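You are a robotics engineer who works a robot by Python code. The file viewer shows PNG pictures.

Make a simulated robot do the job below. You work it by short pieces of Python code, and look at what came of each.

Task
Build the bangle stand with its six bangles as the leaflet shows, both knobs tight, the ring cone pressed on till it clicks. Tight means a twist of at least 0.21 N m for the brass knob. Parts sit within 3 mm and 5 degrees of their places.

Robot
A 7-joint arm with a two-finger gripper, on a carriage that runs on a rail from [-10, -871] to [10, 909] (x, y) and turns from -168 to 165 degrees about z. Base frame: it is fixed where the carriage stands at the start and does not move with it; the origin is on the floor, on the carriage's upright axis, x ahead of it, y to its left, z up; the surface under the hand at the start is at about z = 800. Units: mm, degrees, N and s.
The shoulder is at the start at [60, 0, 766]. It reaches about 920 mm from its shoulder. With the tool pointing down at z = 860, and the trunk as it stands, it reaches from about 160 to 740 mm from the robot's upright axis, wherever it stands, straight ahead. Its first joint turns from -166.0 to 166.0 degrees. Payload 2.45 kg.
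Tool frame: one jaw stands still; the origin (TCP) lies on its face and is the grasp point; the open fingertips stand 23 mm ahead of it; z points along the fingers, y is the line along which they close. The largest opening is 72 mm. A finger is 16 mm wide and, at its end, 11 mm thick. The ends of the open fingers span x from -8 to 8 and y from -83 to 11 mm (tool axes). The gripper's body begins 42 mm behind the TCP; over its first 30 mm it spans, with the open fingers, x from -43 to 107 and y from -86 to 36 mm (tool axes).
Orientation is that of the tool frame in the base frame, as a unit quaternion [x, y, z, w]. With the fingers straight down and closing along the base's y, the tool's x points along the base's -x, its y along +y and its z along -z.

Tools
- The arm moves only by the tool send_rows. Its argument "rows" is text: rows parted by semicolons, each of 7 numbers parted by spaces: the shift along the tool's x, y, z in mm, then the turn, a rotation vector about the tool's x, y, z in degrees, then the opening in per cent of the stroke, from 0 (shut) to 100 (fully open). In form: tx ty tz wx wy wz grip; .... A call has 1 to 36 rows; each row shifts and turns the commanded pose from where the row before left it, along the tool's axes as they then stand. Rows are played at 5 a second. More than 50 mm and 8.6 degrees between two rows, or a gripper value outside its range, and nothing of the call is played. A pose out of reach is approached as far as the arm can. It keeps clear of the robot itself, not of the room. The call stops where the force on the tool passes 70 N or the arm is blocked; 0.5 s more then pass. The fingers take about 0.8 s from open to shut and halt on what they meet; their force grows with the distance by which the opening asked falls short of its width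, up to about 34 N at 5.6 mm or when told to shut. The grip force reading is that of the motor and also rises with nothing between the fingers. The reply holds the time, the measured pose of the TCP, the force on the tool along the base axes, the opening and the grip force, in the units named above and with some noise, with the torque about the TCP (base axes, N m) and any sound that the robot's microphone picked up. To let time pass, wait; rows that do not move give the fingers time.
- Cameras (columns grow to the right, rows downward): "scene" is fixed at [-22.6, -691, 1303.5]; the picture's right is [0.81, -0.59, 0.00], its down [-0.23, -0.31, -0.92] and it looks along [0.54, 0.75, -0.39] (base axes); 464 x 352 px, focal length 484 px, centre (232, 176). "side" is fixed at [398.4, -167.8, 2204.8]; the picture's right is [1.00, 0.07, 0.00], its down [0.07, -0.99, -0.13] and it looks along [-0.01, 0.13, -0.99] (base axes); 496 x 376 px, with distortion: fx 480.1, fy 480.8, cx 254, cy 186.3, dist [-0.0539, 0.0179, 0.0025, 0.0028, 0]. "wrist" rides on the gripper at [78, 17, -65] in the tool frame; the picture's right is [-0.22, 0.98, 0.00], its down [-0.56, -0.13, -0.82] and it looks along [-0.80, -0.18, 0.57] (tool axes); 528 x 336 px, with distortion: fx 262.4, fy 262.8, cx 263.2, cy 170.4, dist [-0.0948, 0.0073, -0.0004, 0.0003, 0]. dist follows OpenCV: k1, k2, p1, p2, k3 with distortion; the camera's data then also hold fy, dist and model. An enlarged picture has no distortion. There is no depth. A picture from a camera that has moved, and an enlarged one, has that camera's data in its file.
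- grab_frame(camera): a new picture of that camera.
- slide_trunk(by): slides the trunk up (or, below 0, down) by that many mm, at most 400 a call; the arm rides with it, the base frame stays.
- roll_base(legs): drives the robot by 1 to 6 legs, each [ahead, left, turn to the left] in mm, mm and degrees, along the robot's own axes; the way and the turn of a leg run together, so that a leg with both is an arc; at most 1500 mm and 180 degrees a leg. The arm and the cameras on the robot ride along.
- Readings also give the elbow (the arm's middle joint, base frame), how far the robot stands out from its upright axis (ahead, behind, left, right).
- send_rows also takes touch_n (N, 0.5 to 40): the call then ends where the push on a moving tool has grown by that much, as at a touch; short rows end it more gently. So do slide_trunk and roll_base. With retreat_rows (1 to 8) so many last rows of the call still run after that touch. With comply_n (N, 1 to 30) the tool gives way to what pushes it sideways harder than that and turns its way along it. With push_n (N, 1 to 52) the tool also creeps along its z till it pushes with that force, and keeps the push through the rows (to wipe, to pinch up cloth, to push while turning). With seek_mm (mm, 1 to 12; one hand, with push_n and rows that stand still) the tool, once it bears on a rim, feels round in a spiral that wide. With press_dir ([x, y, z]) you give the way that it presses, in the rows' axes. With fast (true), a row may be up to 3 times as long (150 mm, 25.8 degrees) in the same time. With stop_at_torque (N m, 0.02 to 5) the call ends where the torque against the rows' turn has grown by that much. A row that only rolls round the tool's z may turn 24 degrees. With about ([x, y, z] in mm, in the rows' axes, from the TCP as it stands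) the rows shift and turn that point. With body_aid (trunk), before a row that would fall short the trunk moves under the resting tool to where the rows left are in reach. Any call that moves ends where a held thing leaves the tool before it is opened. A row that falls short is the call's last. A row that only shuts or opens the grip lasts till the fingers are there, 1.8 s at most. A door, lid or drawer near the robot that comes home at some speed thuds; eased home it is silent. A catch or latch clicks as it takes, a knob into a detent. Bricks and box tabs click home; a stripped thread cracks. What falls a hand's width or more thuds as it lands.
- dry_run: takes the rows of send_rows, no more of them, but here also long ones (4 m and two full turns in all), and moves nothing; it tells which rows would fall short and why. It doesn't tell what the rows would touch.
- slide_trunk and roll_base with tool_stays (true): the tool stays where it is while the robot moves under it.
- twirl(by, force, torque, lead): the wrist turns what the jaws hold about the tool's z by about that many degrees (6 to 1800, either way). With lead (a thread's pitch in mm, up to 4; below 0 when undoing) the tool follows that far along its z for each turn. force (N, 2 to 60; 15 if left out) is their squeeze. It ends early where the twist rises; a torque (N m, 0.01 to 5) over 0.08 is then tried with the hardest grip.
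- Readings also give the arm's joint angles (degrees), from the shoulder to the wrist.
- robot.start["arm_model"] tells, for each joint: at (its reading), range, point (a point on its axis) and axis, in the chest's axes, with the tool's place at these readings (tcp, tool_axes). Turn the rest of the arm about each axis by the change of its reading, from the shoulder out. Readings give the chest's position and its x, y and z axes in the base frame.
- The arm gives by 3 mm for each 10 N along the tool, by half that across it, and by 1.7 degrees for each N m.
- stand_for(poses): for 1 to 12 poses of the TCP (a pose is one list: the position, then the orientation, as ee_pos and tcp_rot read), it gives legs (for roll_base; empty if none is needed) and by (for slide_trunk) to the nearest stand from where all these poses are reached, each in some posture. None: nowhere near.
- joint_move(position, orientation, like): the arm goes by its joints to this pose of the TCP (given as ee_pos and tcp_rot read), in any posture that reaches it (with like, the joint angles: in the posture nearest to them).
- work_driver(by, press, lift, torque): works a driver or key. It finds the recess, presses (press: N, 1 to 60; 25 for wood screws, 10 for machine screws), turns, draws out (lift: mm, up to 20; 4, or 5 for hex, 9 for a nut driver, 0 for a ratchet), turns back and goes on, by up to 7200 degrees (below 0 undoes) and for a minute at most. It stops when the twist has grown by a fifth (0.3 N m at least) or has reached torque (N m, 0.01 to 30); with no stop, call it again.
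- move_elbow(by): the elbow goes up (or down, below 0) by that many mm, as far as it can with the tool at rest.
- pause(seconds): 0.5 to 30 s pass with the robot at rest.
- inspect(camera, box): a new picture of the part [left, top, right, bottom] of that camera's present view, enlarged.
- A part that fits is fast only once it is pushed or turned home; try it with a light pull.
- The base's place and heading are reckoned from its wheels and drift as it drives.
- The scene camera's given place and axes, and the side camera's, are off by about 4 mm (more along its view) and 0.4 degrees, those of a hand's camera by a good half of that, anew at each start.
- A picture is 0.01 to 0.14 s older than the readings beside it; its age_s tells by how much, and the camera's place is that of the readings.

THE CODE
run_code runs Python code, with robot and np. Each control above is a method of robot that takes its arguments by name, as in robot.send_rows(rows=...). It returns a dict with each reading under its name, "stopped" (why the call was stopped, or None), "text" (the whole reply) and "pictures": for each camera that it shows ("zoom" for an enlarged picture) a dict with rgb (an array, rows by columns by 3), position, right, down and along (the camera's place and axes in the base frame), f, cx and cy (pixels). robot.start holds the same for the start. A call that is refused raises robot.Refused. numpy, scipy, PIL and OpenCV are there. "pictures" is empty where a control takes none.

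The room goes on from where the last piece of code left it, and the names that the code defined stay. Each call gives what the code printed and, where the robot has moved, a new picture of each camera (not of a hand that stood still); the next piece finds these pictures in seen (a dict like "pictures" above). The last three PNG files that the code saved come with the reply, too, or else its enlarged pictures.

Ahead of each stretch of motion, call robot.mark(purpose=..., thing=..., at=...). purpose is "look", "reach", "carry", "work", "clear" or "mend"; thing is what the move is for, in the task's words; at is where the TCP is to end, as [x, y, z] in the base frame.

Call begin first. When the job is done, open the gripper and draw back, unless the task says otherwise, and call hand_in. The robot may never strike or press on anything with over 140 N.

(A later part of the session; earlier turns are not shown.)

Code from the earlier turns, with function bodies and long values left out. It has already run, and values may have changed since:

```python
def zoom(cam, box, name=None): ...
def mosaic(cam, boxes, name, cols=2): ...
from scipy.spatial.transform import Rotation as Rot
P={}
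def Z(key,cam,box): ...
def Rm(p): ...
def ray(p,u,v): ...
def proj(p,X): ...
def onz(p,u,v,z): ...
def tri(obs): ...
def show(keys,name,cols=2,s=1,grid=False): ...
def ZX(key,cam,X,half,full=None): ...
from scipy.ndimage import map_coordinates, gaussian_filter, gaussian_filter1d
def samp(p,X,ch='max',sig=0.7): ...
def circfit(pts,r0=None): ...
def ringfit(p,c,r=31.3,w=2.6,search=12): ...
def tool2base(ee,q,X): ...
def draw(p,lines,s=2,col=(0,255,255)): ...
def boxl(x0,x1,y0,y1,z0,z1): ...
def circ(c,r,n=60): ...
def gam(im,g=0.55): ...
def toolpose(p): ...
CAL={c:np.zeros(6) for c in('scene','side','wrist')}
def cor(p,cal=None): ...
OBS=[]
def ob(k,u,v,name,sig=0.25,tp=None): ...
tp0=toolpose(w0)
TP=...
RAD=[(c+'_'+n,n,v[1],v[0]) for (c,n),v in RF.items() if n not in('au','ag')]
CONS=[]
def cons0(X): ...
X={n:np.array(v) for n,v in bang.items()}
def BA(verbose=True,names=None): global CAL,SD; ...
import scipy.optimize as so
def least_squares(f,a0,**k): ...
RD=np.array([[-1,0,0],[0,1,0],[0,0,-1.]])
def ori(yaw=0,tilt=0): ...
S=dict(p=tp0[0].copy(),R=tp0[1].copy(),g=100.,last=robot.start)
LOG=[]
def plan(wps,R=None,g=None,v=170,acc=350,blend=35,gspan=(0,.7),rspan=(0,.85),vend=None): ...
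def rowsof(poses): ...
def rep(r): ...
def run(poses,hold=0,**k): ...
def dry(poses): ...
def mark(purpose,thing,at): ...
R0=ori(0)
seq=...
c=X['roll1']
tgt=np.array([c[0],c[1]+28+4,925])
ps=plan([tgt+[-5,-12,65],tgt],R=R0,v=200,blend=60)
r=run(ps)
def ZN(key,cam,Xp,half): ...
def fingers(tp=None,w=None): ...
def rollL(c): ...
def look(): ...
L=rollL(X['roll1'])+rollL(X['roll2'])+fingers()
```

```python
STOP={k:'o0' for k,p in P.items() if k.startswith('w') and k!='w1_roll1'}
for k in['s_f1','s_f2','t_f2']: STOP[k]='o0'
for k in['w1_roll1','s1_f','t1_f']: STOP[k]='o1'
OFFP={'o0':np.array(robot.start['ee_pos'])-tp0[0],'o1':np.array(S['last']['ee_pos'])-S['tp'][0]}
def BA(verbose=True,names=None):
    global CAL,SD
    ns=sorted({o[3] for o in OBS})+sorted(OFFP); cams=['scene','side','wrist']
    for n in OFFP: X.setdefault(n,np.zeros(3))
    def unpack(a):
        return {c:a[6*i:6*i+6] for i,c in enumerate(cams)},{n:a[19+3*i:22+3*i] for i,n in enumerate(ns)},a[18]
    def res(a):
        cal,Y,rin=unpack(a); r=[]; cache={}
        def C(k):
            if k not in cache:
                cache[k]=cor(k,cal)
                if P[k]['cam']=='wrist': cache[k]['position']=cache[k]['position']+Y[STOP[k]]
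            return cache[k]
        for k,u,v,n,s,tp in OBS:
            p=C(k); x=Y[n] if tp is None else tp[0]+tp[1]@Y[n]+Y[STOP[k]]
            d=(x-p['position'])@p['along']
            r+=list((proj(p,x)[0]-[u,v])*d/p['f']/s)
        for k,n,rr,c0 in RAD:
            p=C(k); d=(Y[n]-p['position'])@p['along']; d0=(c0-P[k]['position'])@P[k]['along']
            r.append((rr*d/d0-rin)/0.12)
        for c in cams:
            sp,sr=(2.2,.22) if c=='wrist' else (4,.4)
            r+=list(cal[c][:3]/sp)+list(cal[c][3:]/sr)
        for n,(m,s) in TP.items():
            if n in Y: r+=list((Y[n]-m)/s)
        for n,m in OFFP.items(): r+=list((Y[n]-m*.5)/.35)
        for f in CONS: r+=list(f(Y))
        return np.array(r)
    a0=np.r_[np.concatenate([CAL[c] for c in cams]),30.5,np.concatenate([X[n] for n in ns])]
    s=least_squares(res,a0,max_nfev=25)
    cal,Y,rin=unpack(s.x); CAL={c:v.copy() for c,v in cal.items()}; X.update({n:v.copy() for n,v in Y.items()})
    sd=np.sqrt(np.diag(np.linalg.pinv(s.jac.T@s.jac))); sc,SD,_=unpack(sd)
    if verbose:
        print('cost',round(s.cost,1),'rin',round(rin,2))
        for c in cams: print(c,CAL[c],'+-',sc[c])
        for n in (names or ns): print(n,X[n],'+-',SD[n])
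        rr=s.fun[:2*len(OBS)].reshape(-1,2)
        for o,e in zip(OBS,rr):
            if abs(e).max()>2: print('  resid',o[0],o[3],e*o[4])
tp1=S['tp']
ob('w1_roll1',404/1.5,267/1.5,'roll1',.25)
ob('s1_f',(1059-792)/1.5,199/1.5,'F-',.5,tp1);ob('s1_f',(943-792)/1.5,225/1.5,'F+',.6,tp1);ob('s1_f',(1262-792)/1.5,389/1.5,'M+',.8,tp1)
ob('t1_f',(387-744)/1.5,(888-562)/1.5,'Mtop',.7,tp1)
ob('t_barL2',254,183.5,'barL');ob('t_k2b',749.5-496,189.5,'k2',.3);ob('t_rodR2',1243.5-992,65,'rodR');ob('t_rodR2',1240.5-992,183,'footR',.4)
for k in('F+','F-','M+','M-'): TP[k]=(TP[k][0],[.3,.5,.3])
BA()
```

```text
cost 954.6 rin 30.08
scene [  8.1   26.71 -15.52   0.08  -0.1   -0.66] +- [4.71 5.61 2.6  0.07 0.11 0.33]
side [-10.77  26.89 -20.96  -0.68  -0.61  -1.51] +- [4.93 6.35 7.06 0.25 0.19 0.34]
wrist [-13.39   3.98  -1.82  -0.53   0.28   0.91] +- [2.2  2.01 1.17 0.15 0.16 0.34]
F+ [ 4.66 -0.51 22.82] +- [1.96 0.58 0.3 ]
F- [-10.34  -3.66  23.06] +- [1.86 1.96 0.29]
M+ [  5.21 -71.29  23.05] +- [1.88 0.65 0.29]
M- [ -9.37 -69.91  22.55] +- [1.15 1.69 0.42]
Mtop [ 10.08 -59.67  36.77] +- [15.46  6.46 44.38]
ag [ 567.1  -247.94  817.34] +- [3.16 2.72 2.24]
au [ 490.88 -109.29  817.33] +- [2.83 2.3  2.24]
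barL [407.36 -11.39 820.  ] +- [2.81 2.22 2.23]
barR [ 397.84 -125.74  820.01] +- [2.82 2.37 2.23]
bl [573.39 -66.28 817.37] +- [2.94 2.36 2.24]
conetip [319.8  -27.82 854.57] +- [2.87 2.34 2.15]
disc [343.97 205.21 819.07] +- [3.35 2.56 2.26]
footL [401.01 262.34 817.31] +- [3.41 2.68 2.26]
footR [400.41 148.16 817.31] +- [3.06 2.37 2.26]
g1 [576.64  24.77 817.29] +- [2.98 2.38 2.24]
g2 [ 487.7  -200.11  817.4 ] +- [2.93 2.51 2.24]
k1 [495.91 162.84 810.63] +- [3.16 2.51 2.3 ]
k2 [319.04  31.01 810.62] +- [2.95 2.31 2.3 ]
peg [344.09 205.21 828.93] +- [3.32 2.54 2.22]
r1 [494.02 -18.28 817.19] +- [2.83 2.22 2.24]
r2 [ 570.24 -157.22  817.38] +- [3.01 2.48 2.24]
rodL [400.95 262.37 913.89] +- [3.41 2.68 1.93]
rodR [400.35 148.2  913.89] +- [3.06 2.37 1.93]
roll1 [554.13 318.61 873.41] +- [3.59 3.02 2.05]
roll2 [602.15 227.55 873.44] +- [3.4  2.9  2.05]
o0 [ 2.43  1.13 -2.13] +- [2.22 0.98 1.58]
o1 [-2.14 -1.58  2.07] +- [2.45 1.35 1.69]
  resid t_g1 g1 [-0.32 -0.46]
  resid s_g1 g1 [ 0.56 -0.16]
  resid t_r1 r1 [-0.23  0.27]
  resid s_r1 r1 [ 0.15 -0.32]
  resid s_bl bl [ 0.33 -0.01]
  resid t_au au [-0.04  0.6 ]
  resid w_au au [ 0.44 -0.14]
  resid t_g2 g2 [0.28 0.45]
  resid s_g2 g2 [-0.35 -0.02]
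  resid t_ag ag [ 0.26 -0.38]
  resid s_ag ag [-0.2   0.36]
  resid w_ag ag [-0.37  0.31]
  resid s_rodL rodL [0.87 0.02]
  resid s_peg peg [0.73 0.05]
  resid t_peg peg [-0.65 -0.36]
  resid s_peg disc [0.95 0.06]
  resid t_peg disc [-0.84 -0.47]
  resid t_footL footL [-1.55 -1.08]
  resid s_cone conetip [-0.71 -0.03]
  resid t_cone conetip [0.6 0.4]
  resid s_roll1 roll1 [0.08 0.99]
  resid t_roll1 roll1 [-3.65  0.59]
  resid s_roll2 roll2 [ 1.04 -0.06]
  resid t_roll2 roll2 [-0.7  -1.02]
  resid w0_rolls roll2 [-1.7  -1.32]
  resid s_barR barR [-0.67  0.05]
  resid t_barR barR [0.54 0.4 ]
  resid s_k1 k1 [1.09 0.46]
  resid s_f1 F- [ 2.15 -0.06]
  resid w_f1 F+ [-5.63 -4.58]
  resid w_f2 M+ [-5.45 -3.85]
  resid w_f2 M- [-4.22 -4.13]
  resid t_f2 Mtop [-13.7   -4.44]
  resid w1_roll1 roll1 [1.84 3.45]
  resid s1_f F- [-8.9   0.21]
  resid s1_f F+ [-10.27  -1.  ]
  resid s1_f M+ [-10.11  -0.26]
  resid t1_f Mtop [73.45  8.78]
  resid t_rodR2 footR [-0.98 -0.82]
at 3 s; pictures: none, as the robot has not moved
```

```python
OBS[:]=[o for o in OBS if o[0]!='t1_f']
ob('t1_f',387/1.5,(888-562)/1.5,'Mtop',.7,tp1)
BA()
```

```text
cost 9.2 rin 30.45
scene [ 3.76  3.08 -4.69  0.01  0.13  0.23] +- [1.52 1.58 1.03 0.04 0.07 0.08]
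side [-0.07  0.51 -1.8  -0.04  0.13 -0.04] +- [1.98 2.52 1.97 0.11 0.09 0.09]
wrist [-3.2   1.03 -0.16  0.14 -0.15 -0.02] +- [0.41 0.54 0.45 0.07 0.09 0.09]
F+ [ 7.95  0.27 23.04] +- [0.27 0.43 0.27]
F- [-7.87  0.17 23.03] +- [0.28 0.46 0.27]
M+ [  7.87 -72.24  22.95] +- [0.27 0.43 0.27]
M- [ -7.95 -72.32  22.94] +- [0.29 0.48 0.29]
Mtop [  0.06 -81.86 -54.39] +- [0.28 1.02 3.01]
ag [ 564.25 -256.1   817.64] +- [0.82 0.83 0.59]
au [ 484.01 -116.88  817.64] +- [0.63 0.65 0.57]
barL [396.77 -20.25 821.73] +- [0.58 0.64 0.61]
barR [ 389.65 -136.18  821.73] +- [0.68 0.72 0.61]
bl [566.59 -71.86 817.65] +- [0.62 0.63 0.57]
conetip [308.43 -39.36 857.77] +- [0.61 0.69 0.66]
disc [327.75 197.71 821.6 ] +- [0.53 0.68 0.65]
footL [384.93 256.64 819.56] +- [0.48 0.65 0.64]
footR [386.73 140.64 819.56] +- [0.46 0.6  0.64]
g1 [567.78  20.23 817.64] +- [0.55 0.59 0.57]
g2 [ 482.79 -209.01  817.65] +- [0.73 0.75 0.58]
k1 [482.54 158.21 812.53] +- [0.58 0.69 0.71]
k2 [306.11  20.64 812.53] +- [0.62 0.69 0.71]
peg [327.93 197.63 831.61] +- [0.52 0.68 0.64]
r1 [485.12 -24.77 817.63] +- [0.54 0.59 0.57]
r2 [ 565.46 -164.03  817.63] +- [0.71 0.72 0.58]
rodL [384.93 256.63 917.21] +- [0.48 0.65 0.51]
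rodR [386.73 140.63 917.21] +- [0.45 0.59 0.51]
roll1 [541.69 319.12 874.93] +- [0.5  0.58 0.49]
roll2 [589.61 225.58 874.91] +- [0.52 0.62 0.49]
o0 [-0.34 -0.18  0.09] +- [0.33 0.33 0.32]
o1 [ 0.59  0.12 -0.39] +- [0.34 0.34 0.32]
at 3 s; pictures: none, as the robot has not moved
```

```python
def rep(r):
    S['last']=r; LOG.append({k:v for k,v in r.items() if k!='pictures'})
    s='t %.1f ee %s (cmd %s) F %s T %s w %.1f gf %.1f'%(r['t'],r['ee_pos'],S['p'],r['contact_force'],r['torque'],r['gripper_width'],r['gripper_force'])
    s+='\n   q %s chest z %s'%(r['joint angles'],r['chest position'][2])
    known={'stopped','text','t','ee_pos','tcp_rot','contact_force','torque','gripper_width','gripper_force','joint angles','elbow','trunk travel left (down, up)','robot x, y, heading','stands out','chest position','chest axes','pictures',"joints allow a turn about the tool's z of"}
    ex={k:v for k,v in r.items() if k not in known}
    if r['stopped'] or ex: s+='\n   STOP: %s  %s'%(r['stopped'],ex)
    print(s); return r
S['p']=S['p']+[0,0,1.2]
c=X['roll1']; g=np.array([c[0],c[1]+28.2,865])
mark('reach','first roll',g)
ps=plan([g+[0,3,30],g+[0,2,0]],v=110)
ps+=[(g+[0,.7,0],R0,0),(g,R0,0),(g,R0,0)]
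r=run(ps,hold=1); look()
ZN('w2','wrist',X['roll1'],40);ZN('s2','scene',X['roll1']-[0,0,30],60)
L=rollL(X['roll1'])+fingers()
show([gam(draw(cor(k),L,1.5),.7) for k in['w2','s2']],'a.png')
```

```text
t 5.4 ee [542.5, 346.6, 864.7] (cmd [541.69 347.32 865.  ]) F [0.0, 0.6, 0.1] T [0.05, -0.02, 0.01] w 54.5 gf 33.2
   q [-29.9, 36.2, 10.9, 65.6, -34.7, 94.3, 11.6] chest z 764.9
   STOP: None  {'mean force': [0.15, 0.21, 0.18]}
   cam-tcp [543.4  346.29 862.24]  minus cmd [ 1.72 -1.03 -2.76] minus ee [ 0.9  -0.31 -2.46] rot err [ 0.08  0.17 -0.02]
at 5 s; pictures: scene, wrist, side, a.png
```

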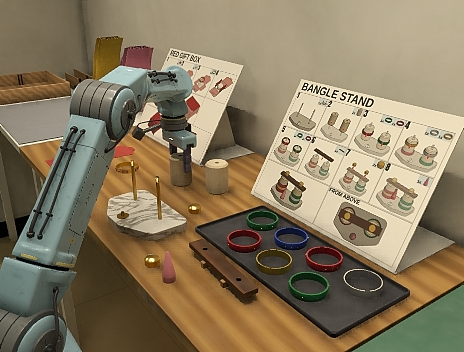

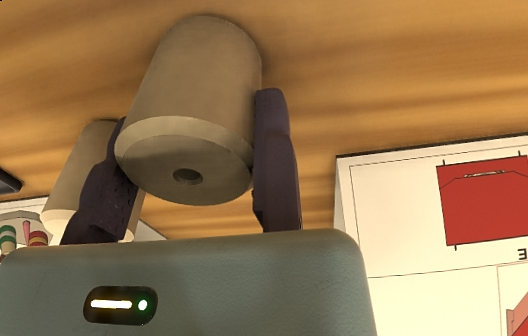

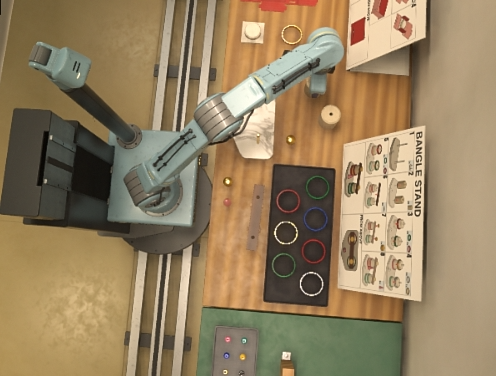

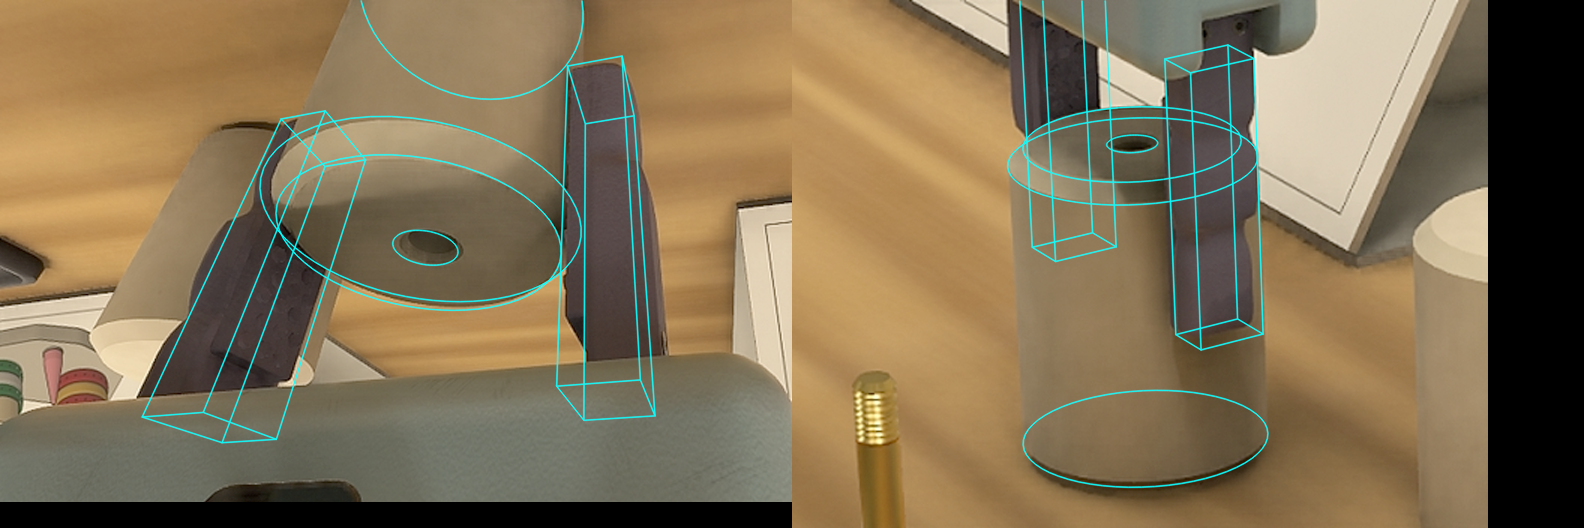

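```python
def edgepts(p,curves,rng=8,sig=1.0,thr=2.0):
    """curves: list of Nx3 polylines. returns index, found pixel, normal"""
    im=gaussian_filter(np.sqrt(p['rgb'].astype(float)*255),(sig,sig,0)); H,W=im.shape[:2]; out=[]
    ts=np.arange(-rng,rng+.01,.25)
    for ci,cv in enumerate(curves):
        uv=proj(p,cv); t=np.gradient(uv,axis=0); t/=np.linalg.norm(t,axis=1)[:,None]+1e-9; nn=np.c_[-t[:,1],t[:,0]]
        for i in range(len(uv)):
            q=uv[i]+ts[:,None]*nn[i]
            if q[:,0].min()<2 or q[:,1].min()<2 or q[:,0].max()>W-3 or q[:,1].max()>H-3: continue
            v=np.mean([[map_coordinates(im[:,:,c],[q[:,1]-.5+o*t[i,1],q[:,0]-.5+o*t[i,0]],order=1) for c in range(3)] for o in(-1.5,0,1.5)],axis=0)
            g=np.linalg.norm(gaussian_filter1d(v,2.5,axis=1,order=1),axis=0)*4
            j=np.argmax(g*np.exp(-.5*(ts/rng)**2))
            if g[j]>thr and 1<j<len(ts)-2: out.append((ci,i,q[j],nn[i]))
    return out
def fitmodel(views,a0,rngs=(14,7,4,3),prior=None,thr=2.0):
    """views: list of (pic, fn(a)->curves)"""
    a=np.array(a0,float)
    for rng in rngs:
        E=[edgepts(p,fn(a),rng,thr=thr) for p,fn in views]
        def res(a):
            r=[]
            for (p,fn),e in zip(views,E):
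                U=[proj(p,c) for c in fn(a)]
                r+=[(U[ci][i]-q)@n for ci,i,q,n in e]
            return np.array(r)
        def res2(a):
            r=res(a); sc=max(rng/5,.7); r=np.sign(r)*sc*np.sqrt(np.log1p((r/sc)**2))
            return r if prior is None else np.r_[r,(a-a0)/np.array(prior)]
        a=so.least_squares(res2,a,diff_step=None,x_scale=1.).x
    r=res(a); return a,(len(r),int((abs(r)<1).sum()),round(float(np.median(abs(r))),2))
def arc(c,r,a0,a1,n=40):
    th=np.radians(np.linspace(a0,a1,n)); return np.array(c,float)+r*np.c_[np.cos(th),np.sin(th),0*th]
def sil(p,c,r,z0,z1,r1=None,n=14):
    """silhouette lines of upright cylinder/cone"""
    r1=r if r1 is None else r1; o=p['position']; d=o[:2]-np.array(c[:2]); D=np.linalg.norm(d); b=np.arctan2(d[1],d[0])
    rr=r+(r1-r)*(o[2]-c[2]-z0)/(z1-z0); al=np.arccos(np.clip(rr/D,-1,1)); t=np.linspace(0,1,n); out=[]
    for s in(1,-1):
        rad=r+(r1-r)*t; out.append(np.c_[c[0]+rad*np.cos(b+s*al),c[1]+rad*np.sin(b+s*al),c[2]+z0+(z1-z0)*t])
    return out
def azim(p,c): d=p['position'][:2]-np.array(c[:2]); return np.degrees(np.arctan2(d[1],d[0]))
def wcam(k,tcp=None):
    """wrist picture with the tool put at tcp"""
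    p=cor(k); tcp=S['est'] if tcp is None else tcp
    p['position']=p['position']+np.array(tcp)-toolpose(P[k])[0]; return p
def rollM(p,full=True):
    def fn(a):
        b=azim(p,a); return [circ(a,24.3),arc(a-[0,0,4],28,b-75,b+75),circ(a,5.75,24)]+sil(p,a,28,-70,-6)
    return fn
for k,e in(('w1_roll1',LOG[0]['ee_pos']),('w2',LOG[1]['ee_pos'])):
    p=wcam(k,e); a,q=fitmodel([(p,rollM(p))],X['roll1']+([0,1,2] if k=='w2' else 0)); print(k,a,q,'rel',a-e)
    P['o'+k]=dict(rgb=draw(p,rollM(p)(a),1.5))
p=cor('s2'); a,q=fitmodel([(p,rollM(p))],X['roll1'],prior=[1,1,.02]); print(a,q)
show(['ow1_roll1','ow2'],'a.png')
ZN('s2_f','scene',np.array(LOG[1]['ee_pos'])+[0,-58,-12],22)
show([gam(draw(cor('s2_f'),fingers((np.array(LOG[1]['ee_pos']),R0)),2))],'b.png')
```

```text
w1_roll1 [542.23 319.12 875.15] (141, 103, 0.47) rel [ -1.27 -33.38 -50.95]
w2 [543.35 318.87 875.36] (130, 113, 0.25) rel [  0.85 -27.73  10.66]
[542.35 319.96 874.93] (114, 106, 0.24)
at 5 s; pictures: a.png, b.png
```

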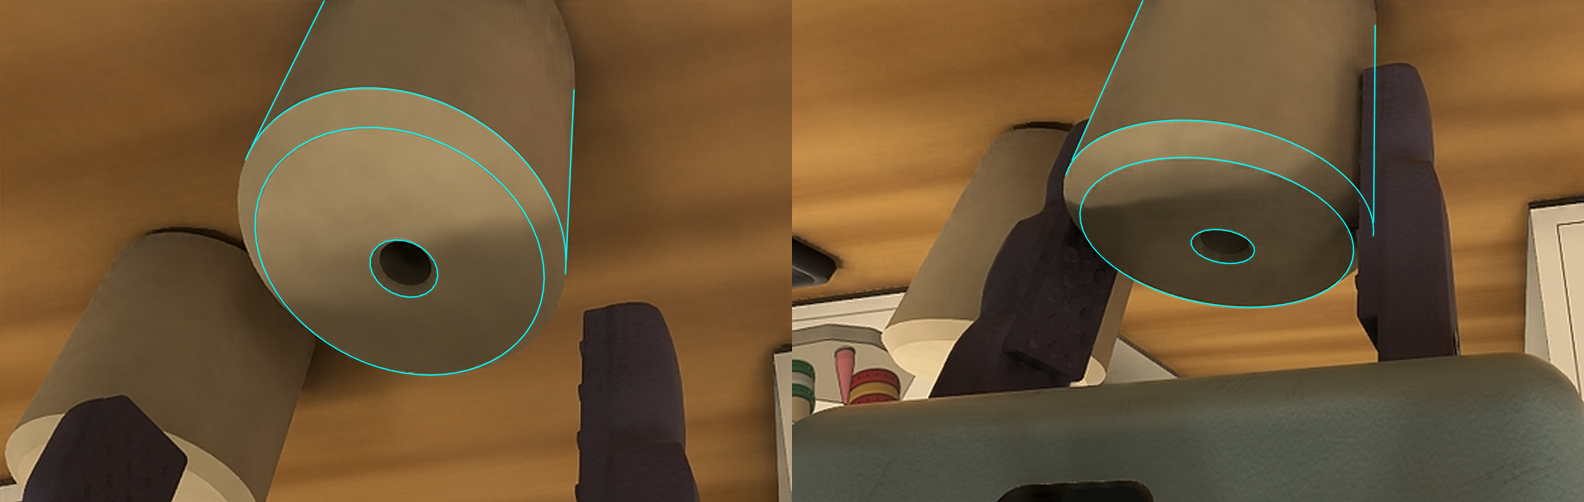

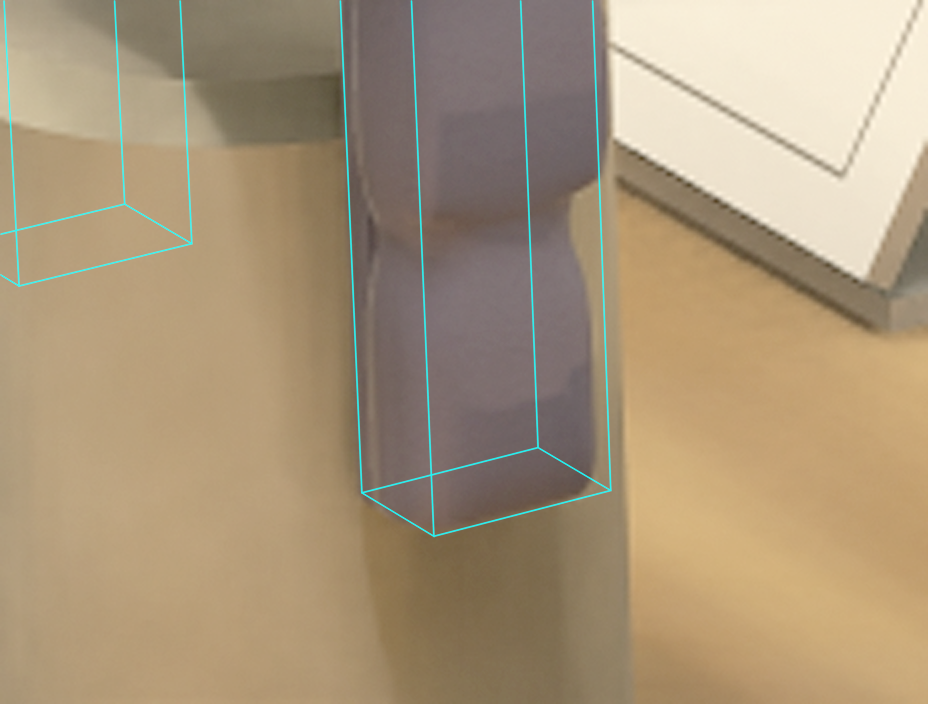

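```python
OFFP={k:v*2 for k,v in OFFP.items()}; OFFP['o0']=np.zeros(3); OFFP['o1']=2*(np.array([543.3,352.5,926.1])-tp1[0])
BA(names=['rodL','rodR','roll1','roll2','o0','o1'])
hold=np.array([0.4,-27.4,10.4])
t=X['rodL']-hold+[0,0,76+4]
mark('carry','first roll',[t[0],t[1],885])
ps=plan([S['p']+[0,0,70],[t[0]+75,t[1]+28,t[2]+18],t+[0,0,18],t],v=170,blend=[55,40,18]); print(len(ps))
r=run(ps); look()
ZN('w3','wrist',S['p']+hold,40);ZN('s3','scene',S['p']+hold-[0,0,50],62);ZN('t3','side',S['p']+hold-[0,0,40],50)
c=S['p']+hold
p=wcam('w3',r['ee_pos']); a,q=fitmodel([(p,rollM(p))],c); print(a,q,'rel',a-r['ee_pos'])
p=cor('s3'); a,q=fitmodel([(p,rollM(p))],c,prior=[1,1,.3]); print('scene',a,q,a-X['rodL'])
L=rollL(c)+[circ(X['rodL'],3)]
show([gam(draw(cor(k),L,1.5),.7) for k in['s3','t3']],'a.png')
```

```text
cost 9.2 rin 30.46
scene [ 3.82  3.03 -4.63 -0.    0.14  0.22] +- [1.53 1.58 1.03 0.04 0.07 0.08]
side [ 0.15  0.64 -1.66 -0.05  0.13 -0.05] +- [1.98 2.53 1.97 0.11 0.09 0.09]
wrist [-3.25  1.02 -0.13  0.14 -0.14 -0.01] +- [0.41 0.54 0.45 0.07 0.09 0.09]
rodL [385.2  256.73 917.02] +- [0.48 0.65 0.51]
rodR [386.99 140.71 917.02] +- [0.45 0.59 0.51]
roll1 [542.   319.21 874.69] +- [0.5  0.58 0.49]
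roll2 [589.93 225.65 874.68] +- [0.52 0.62 0.49]
o0 [-0.1  -0.11  0.03] +- [0.33 0.33 0.31]
o1 [ 0.92  0.2  -0.68] +- [0.34 0.34 0.32]
11
t 7.9 ee [383.1, 282.4, 986.0] (cmd [384.8  284.13 986.62]) F [0.8, 0.7, -0.4] T [0.03, 0.0, -0.04] w 54.5 gf 33.7
   q [-31.9, 9.5, 10.8, 86.0, -33.3, 102.1, 11.1] chest z 764.9
   cam-tcp [384.05 282.21 986.21]  minus cmd [-0.74 -1.91 -0.41] minus ee [ 0.95 -0.19  0.21] rot err [ 0.09  0.19 -0.08]
[384.01 254.6  996.6 ] (120, 101, 0.37) rel [  0.91 -27.8   10.6 ]
scene [384.69 256.05 996.69] (119, 110, 0.25) [-0.5  -0.67 79.67]
at 8 s; pictures: scene, wrist, side, a.png
```

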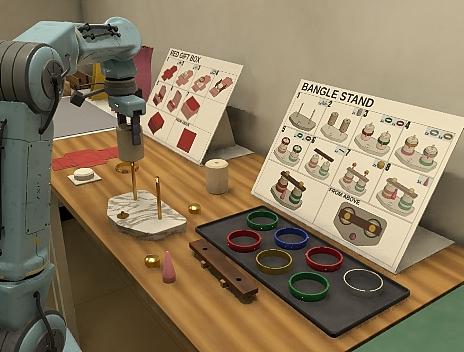

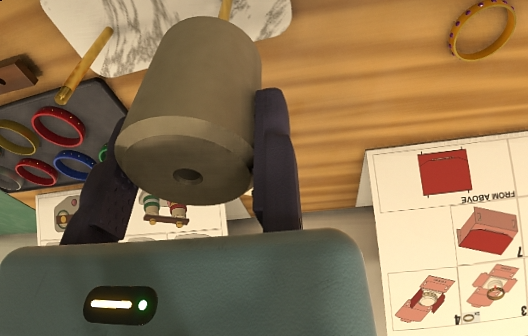

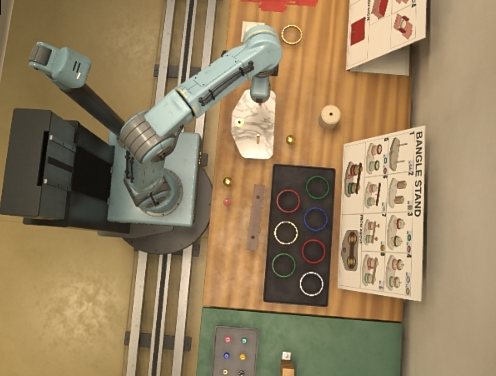

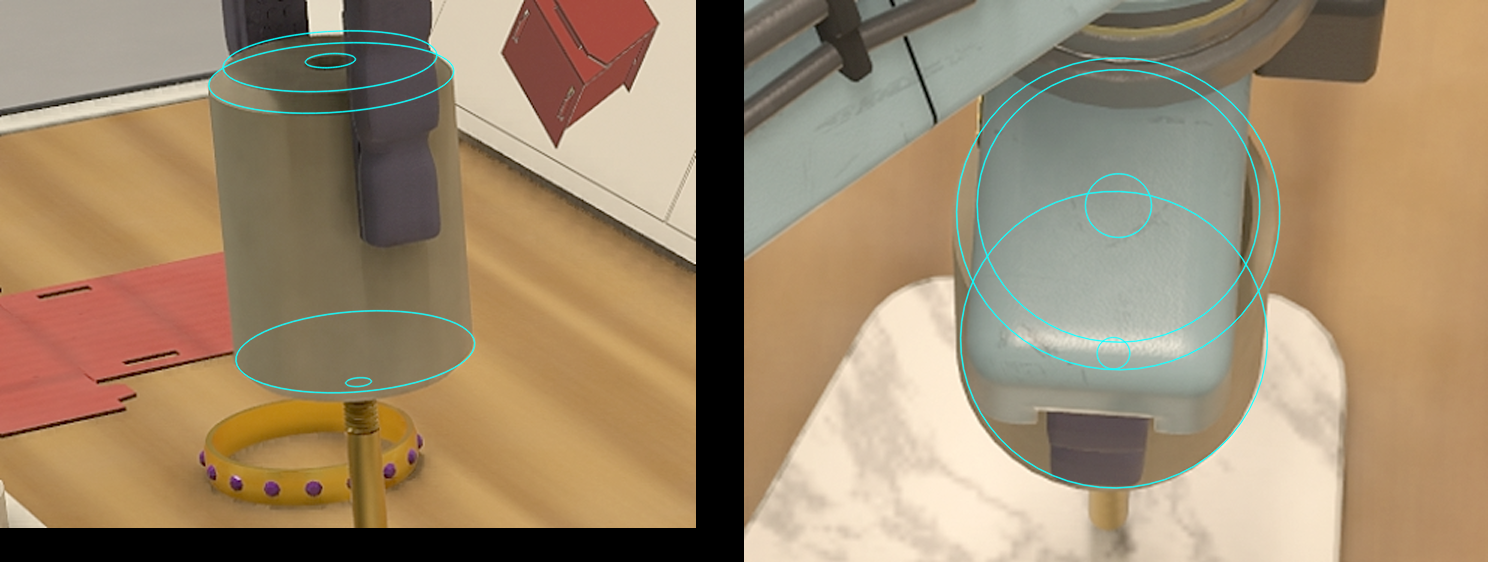

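```python
def rodM(p,z0=-95,z1=-14):
    return lambda a:[circ(a,2.9,16)]+sil(p,a,4,z0,z1,n=24)
ZN('w3R','wrist',X['rodR']-[0,0,35],45);ZN('w3L','wrist',X['footL']+[0,0,20],40)
e=S['p'].copy()
pR,pL=wcam('w3R',e),wcam('w3L',e)
fR=lambda d:rodM(pR)(X['rodR']+d); fL=lambda d:sil(pL,X['rodL']+d,4,-97,-30,n=60)
d,q=fitmodel([(pR,fR),(pL,fL)],[0,0,0.],prior=[2,2,.3]); print('rods seen at offset',d,q)
pt=cor('t3'); ps_=cor('s3')
ft=lambda a:[arc(a-[0,0,72],28,185,250),arc(a-[0,0,72],28,290,355),arc(a-[0,0,4],28,-10,25,12)]
a,q=fitmodel([(pt,ft),(ps_,rollM(ps_))],c,rngs=(6,4,3)); print('roll',a,q,a-X['rodL'])
show([draw(pR,fR(d),1.5),draw(pL,fL(d),1.5),draw(pt,ft(a),1.5)],'a.png')
```

```text
rods seen at offset [0.5  1.06 0.62] (150, 143, 0.25)
roll [384.47 255.99 996.75] (211, 194, 0.25) [-0.73 -0.73 79.73]
at 8 s; pictures: a.png
```

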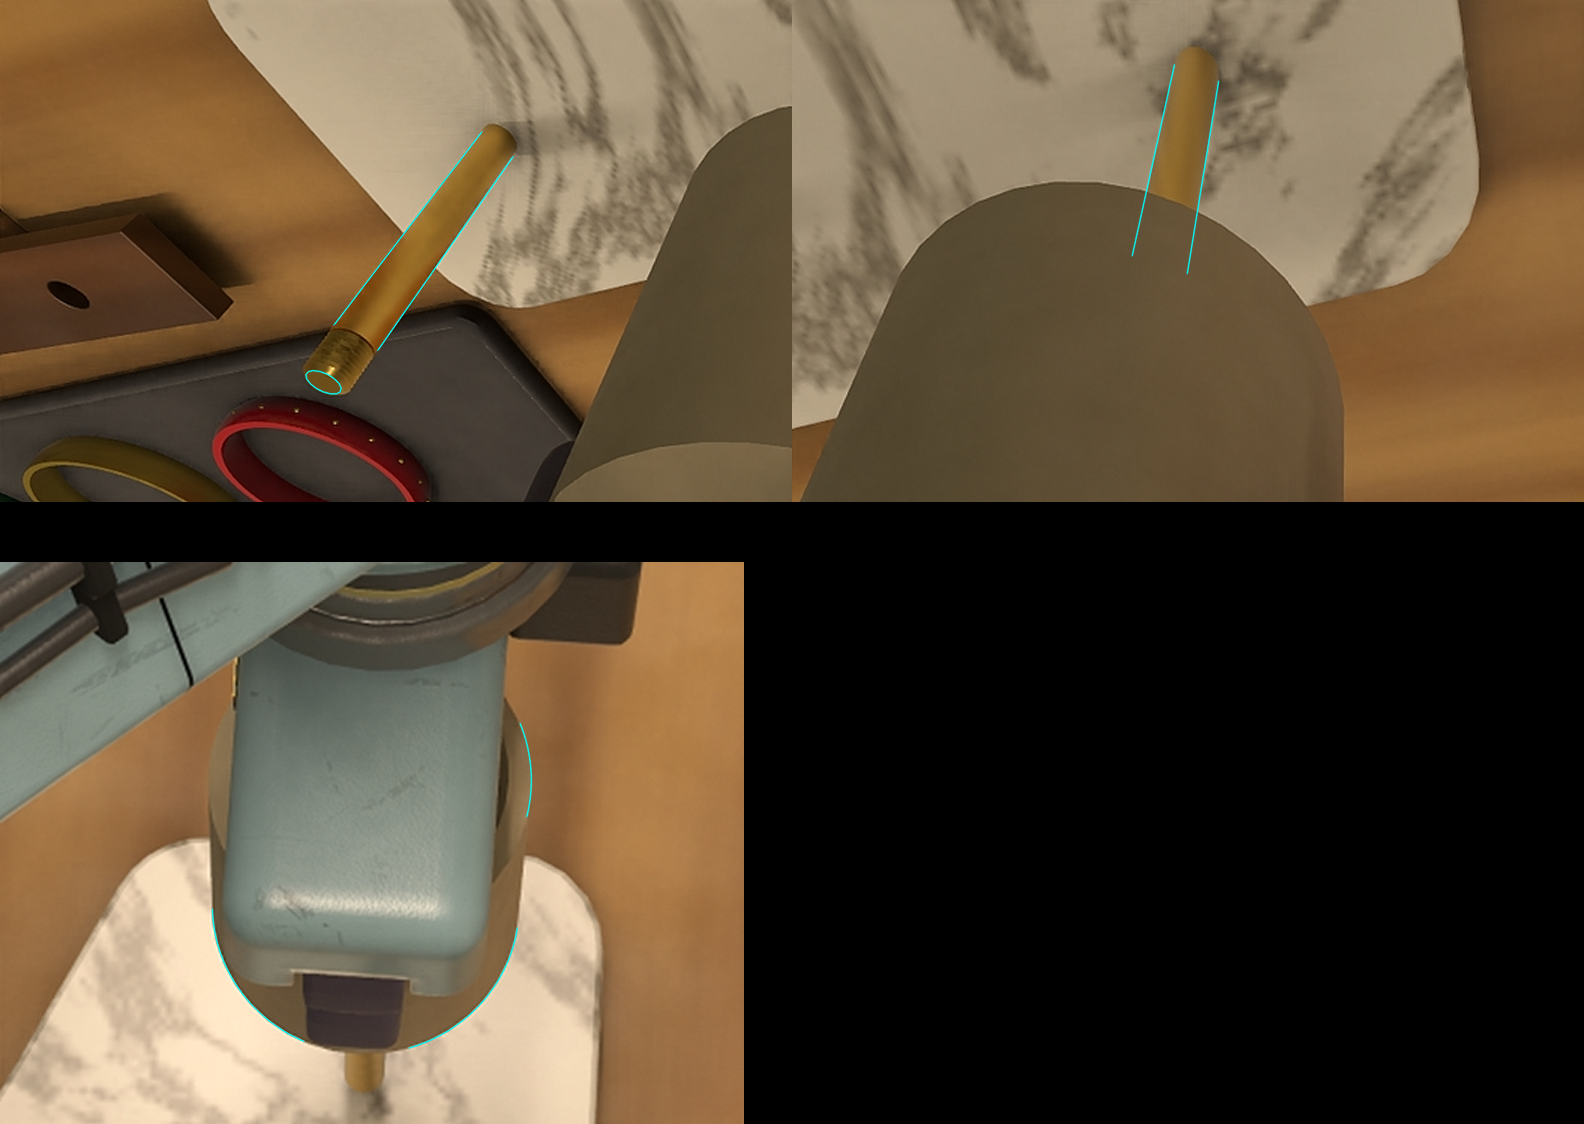

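```python
t=S['p']+[.6,.9,0]
ps=plan([t-[0,0,2.5],[t[0],t[1],884.2]],v=24,acc=60,blend=1); print(len(ps))
r=run(ps,touch_n=7); look()
ZN('s4','scene',X['footL']+[0,0,45],62)
c=np.r_[X['footL'][:2],X['footL'][2]+76]
show([gam(draw(cor('s4'),rollL(c)+[circ(X['rodL'],3)],1.5),.7)],'a.png')
```

```text
24
t 12.9 ee [386.3, 284.8, 884.4] (cmd [385.4  285.03 884.2 ]) F [-1.8, -2.5, 3.8] T [-0.07, 0.05, -0.08] w 54.5 gf 33.4
   q [-31.9, 11.7, 10.9, 101.3, -24.9, 79.5, 21.1] chest z 764.9
   cam-tcp [385.85 285.2  883.93]  minus cmd [ 0.45  0.18 -0.27] minus ee [-0.45  0.4  -0.47] rot err [ 0.08  0.18 -0.16]
at 13 s; pictures: scene, wrist, side, a.png
```

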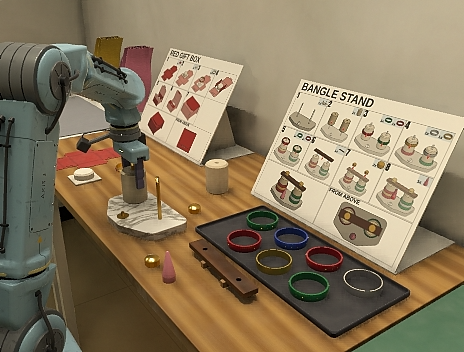

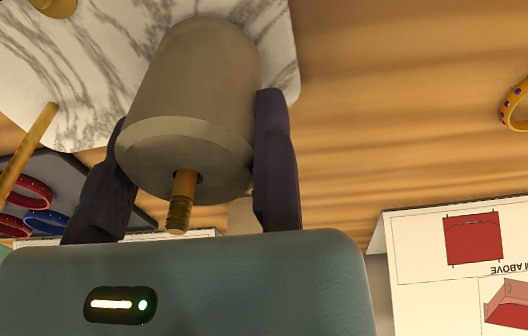

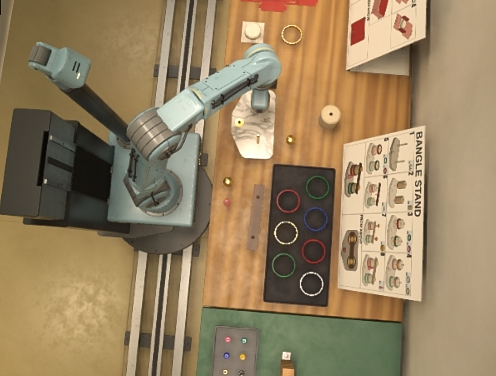

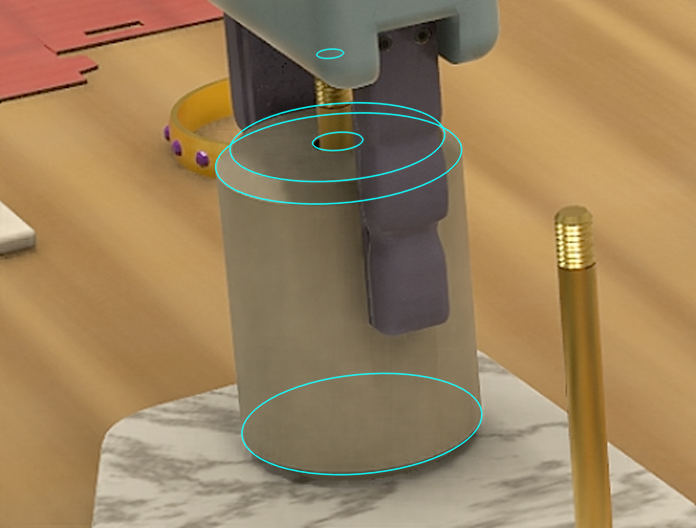

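```python
def chain(pre,wps,**k):
    """rows pre, then a planned path from their end"""
    sv=(S['p'],S['R'],S['g']); S['p'],S['R'],S['g']=pre[-1]
    ps=plan(wps,**k); S['p'],S['R'],S['g']=sv; return list(pre)+ps
p0=S['p'].copy()
up=p0+[0,4,45]
mark('clear','first roll',up)
ps=chain([(p0,R0,100),(p0+[0,1,0],R0,100),(p0+[0,3,1],R0,100)],[up],v=150)
run(ps)
c=X['roll2']; g=np.array([c[0]-.3,c[1]+28.3,865])
mark('reach','second roll',g)
ps=plan([up+[25,0,25],g+[-15,3,85],g+[0,3,40],g+[0,2,0]],v=190,blend=[25,45,15])
ps+=[(g+[0,.7,0],R0,0),(g,R0,0),(g,R0,0)]
r=run(ps); look()
ZN('w5','wrist',X['roll2'],40);ZN('s5','scene',X['roll2']-[0,0,30],60)
p=wcam('w5',S['p']); a,q=fitmodel([(p,rollM(p))],X['roll2']); print(a,q,'rel',a-S['p']); hold=a-S['p']
ZN('t5R','side',X['rodR'],30);ZN('s5R','scene',X['rodR']-[0,0,40],55);ZN('s5L','scene',X['rodL']-[0,0,50],60)
L=[circ(X['rodR'],2.9),circ(X['rodL'],2.9),circ(X['footR'],4),circ(X['disc'],13)]
show([draw(cor(k),L,1.5) for k in['t5R','s5R','s5L']]+[draw(p,rollM(p)(a),1.5)],'a.png')
```

```text
t 15.4 ee [386.5, 288.5, 928.3] (cmd [385.4  289.03 929.2 ]) F [0.5, 0.0, -0.1] T [-0.02, -0.01, -0.02] w 71.6 gf 0.0
   q [-32.2, 10.9, 11.2, 94.3, -28.4, 89.3, 17.4] chest z 764.9
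t 18.8 ee [590.3, 254.3, 863.1] (cmd [589.63 253.95 865.  ]) F [0.3, 0.5, -0.3] T [0.01, 0.01, 0.03] w 54.7 gf 33.7
   q [-21.5, 35.0, 7.2, 67.5, -31.8, 93.0, 0.6] chest z 764.9
   cam-tcp [591.33 253.37 862.67]  minus cmd [ 1.7  -0.59 -2.33] minus ee [ 1.03 -0.93 -0.43] rot err [ 0.17  0.2  -0.11]
[588.9  226.1  877.17] (125, 112, 0.27) rel [ -0.73 -27.85  12.17]
at 19 s; pictures: scene, wrist, side, a.png
```

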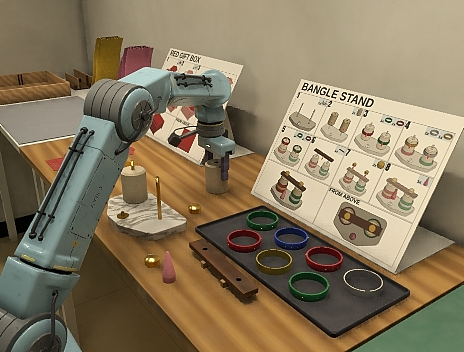

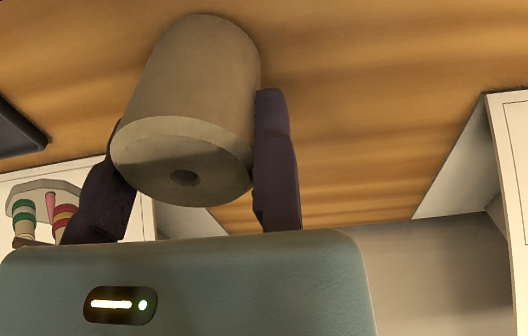

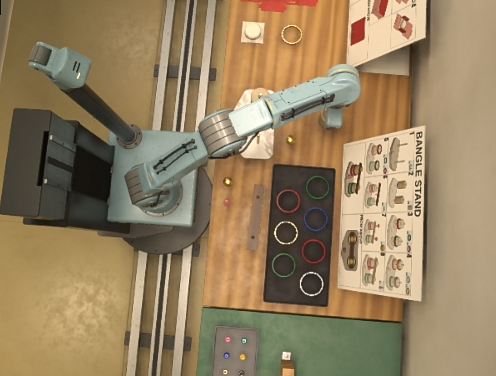

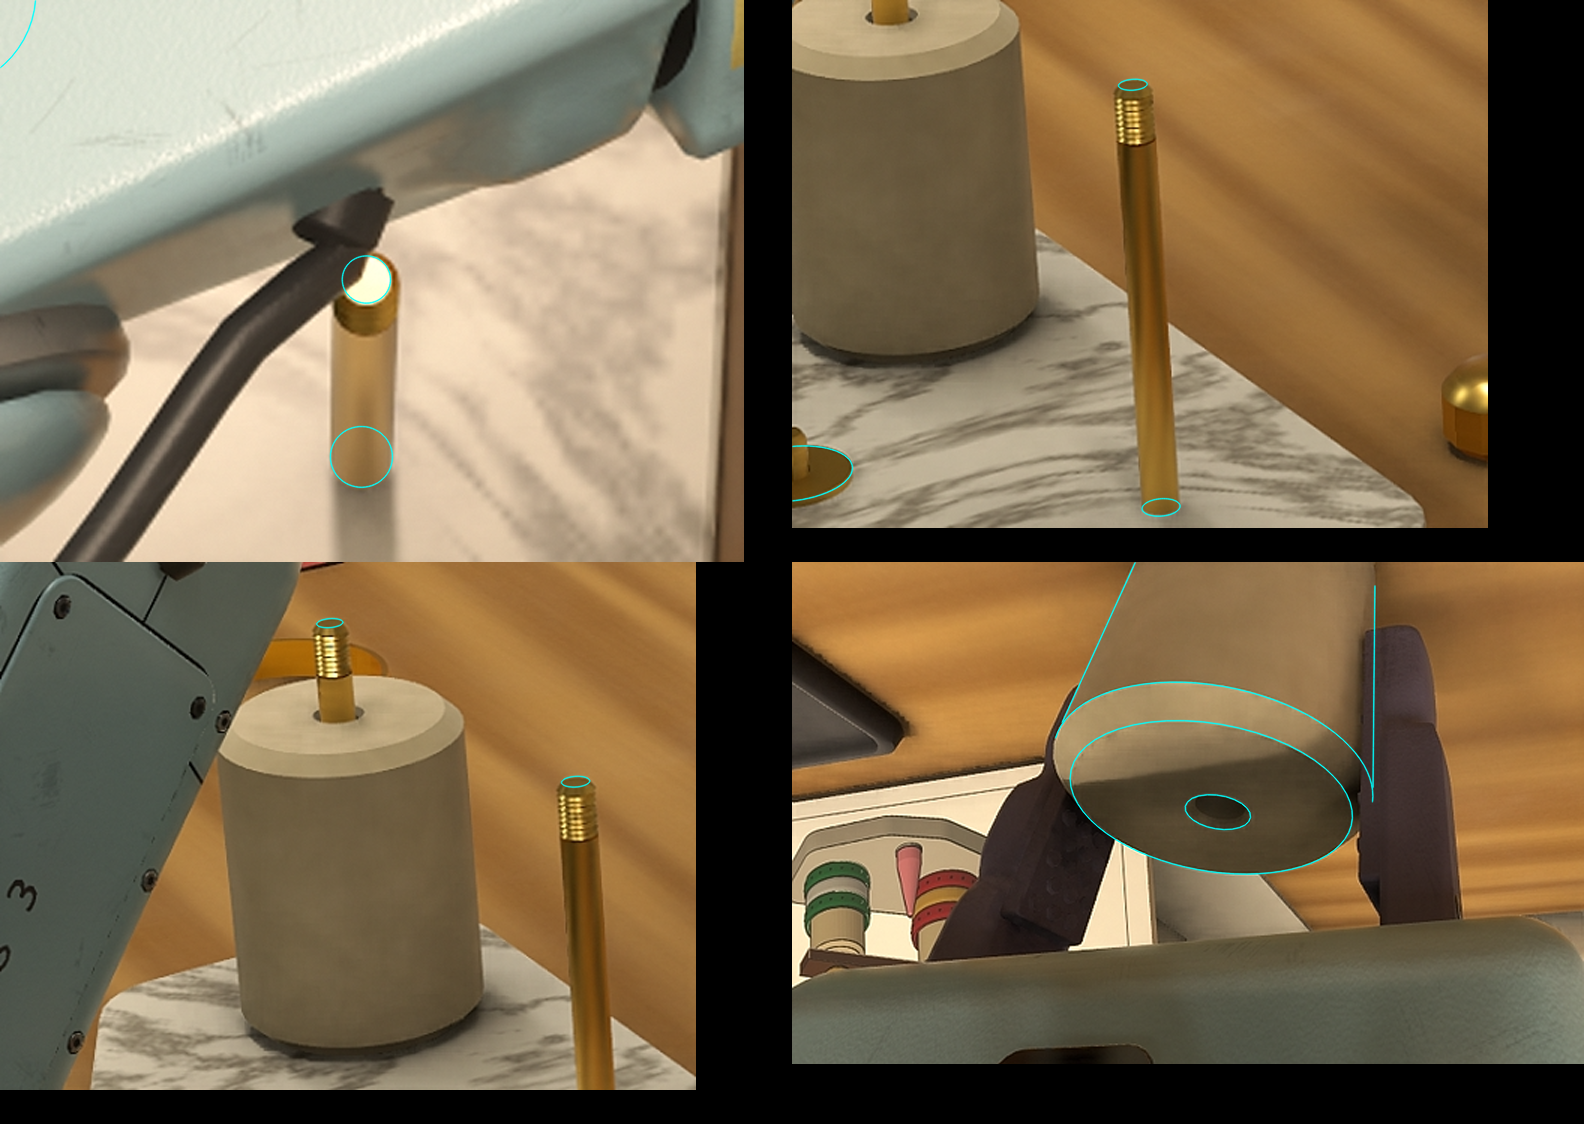

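```python
def sync(p=None,rot=True):
    S['p']=np.array(p,float) if p is not None else .6*np.array(S['last']['ee_pos'])+.4*S['tp'][0]
    if rot: S['R']=S['tp'][1].copy()
sync([590.6,253.9,862.7])
hold=np.array([-.8,-27.7,12.1])
t=X['rodR']-hold+[0,0,76+4]
mark('carry','second roll',[t[0],t[1],883])
ps=plan([S['p']+[0,0,65],[t[0]+75,t[1]+30,t[2]+18],t+[0,0,18],t],R=R0,v=180,blend=[55,40,18]); print(len(ps))
r=run(ps); look()
c=S['p']+hold
ZN('s6','scene',c-[0,0,50],62);ZN('t6','side',c-[0,0,40],50);ZN('w6R','wrist',X['footR']+[0,0,20],40);ZN('w6L','wrist',X['rodL']-[0,0,30],50)
pt=cor('t6'); ps_=cor('s6')
a,q=fitmodel([(pt,ft),(ps_,rollM(ps_))],c,rngs=(12,6,4,3)); print('roll',a,q,a-X['rodR'])
e=S['p'].copy(); pR,pL=wcam('w6R',e),wcam('w6L',e)
fR=lambda d:sil(pR,X['rodR']+d,4,-97,-45,n=60); fL=lambda d:rodM(pL,-21,-3)(X['rodL']+d)+rollM(pL)(X['rodL']+d-[0,0,21.8])[:2]
d,q=fitmodel([(pR,fR),(pL,fL)],[0,0,0.],prior=[2,2,1]); print('rods seen at offset',d,q)
show([draw(pR,fR(d),1.5),draw(pL,fL(d),1.5),draw(pt,ft(a),1.5),draw(ps_,rollM(ps_)(a),1.5)],'a.png')
```

```text
12
t 21.7 ee [385.5, 168.7, 984.9] (cmd [387.79 168.41 984.92]) F [-0.1, 0.6, -0.5] T [0.03, 0.02, 0.01] w 54.7 gf 33.5
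   q [-20.5, 0.3, 6.8, 97.3, -30.8, 99.0, -2.9] chest z 764.9
   cam-tcp [386.93 166.65 982.86]  minus cmd [-0.86 -1.76 -2.05] minus ee [ 1.43 -2.05 -2.04] rot err [-0.34 -0.04 -0.06]
roll [385.33 139.66 997.23] (193, 160, 0.49) [-1.66 -1.05 80.22]
rods seen at offset [1.27 0.69 1.  ] (224, 202, 0.25)
at 22 s; pictures: scene, wrist, side, a.png
```

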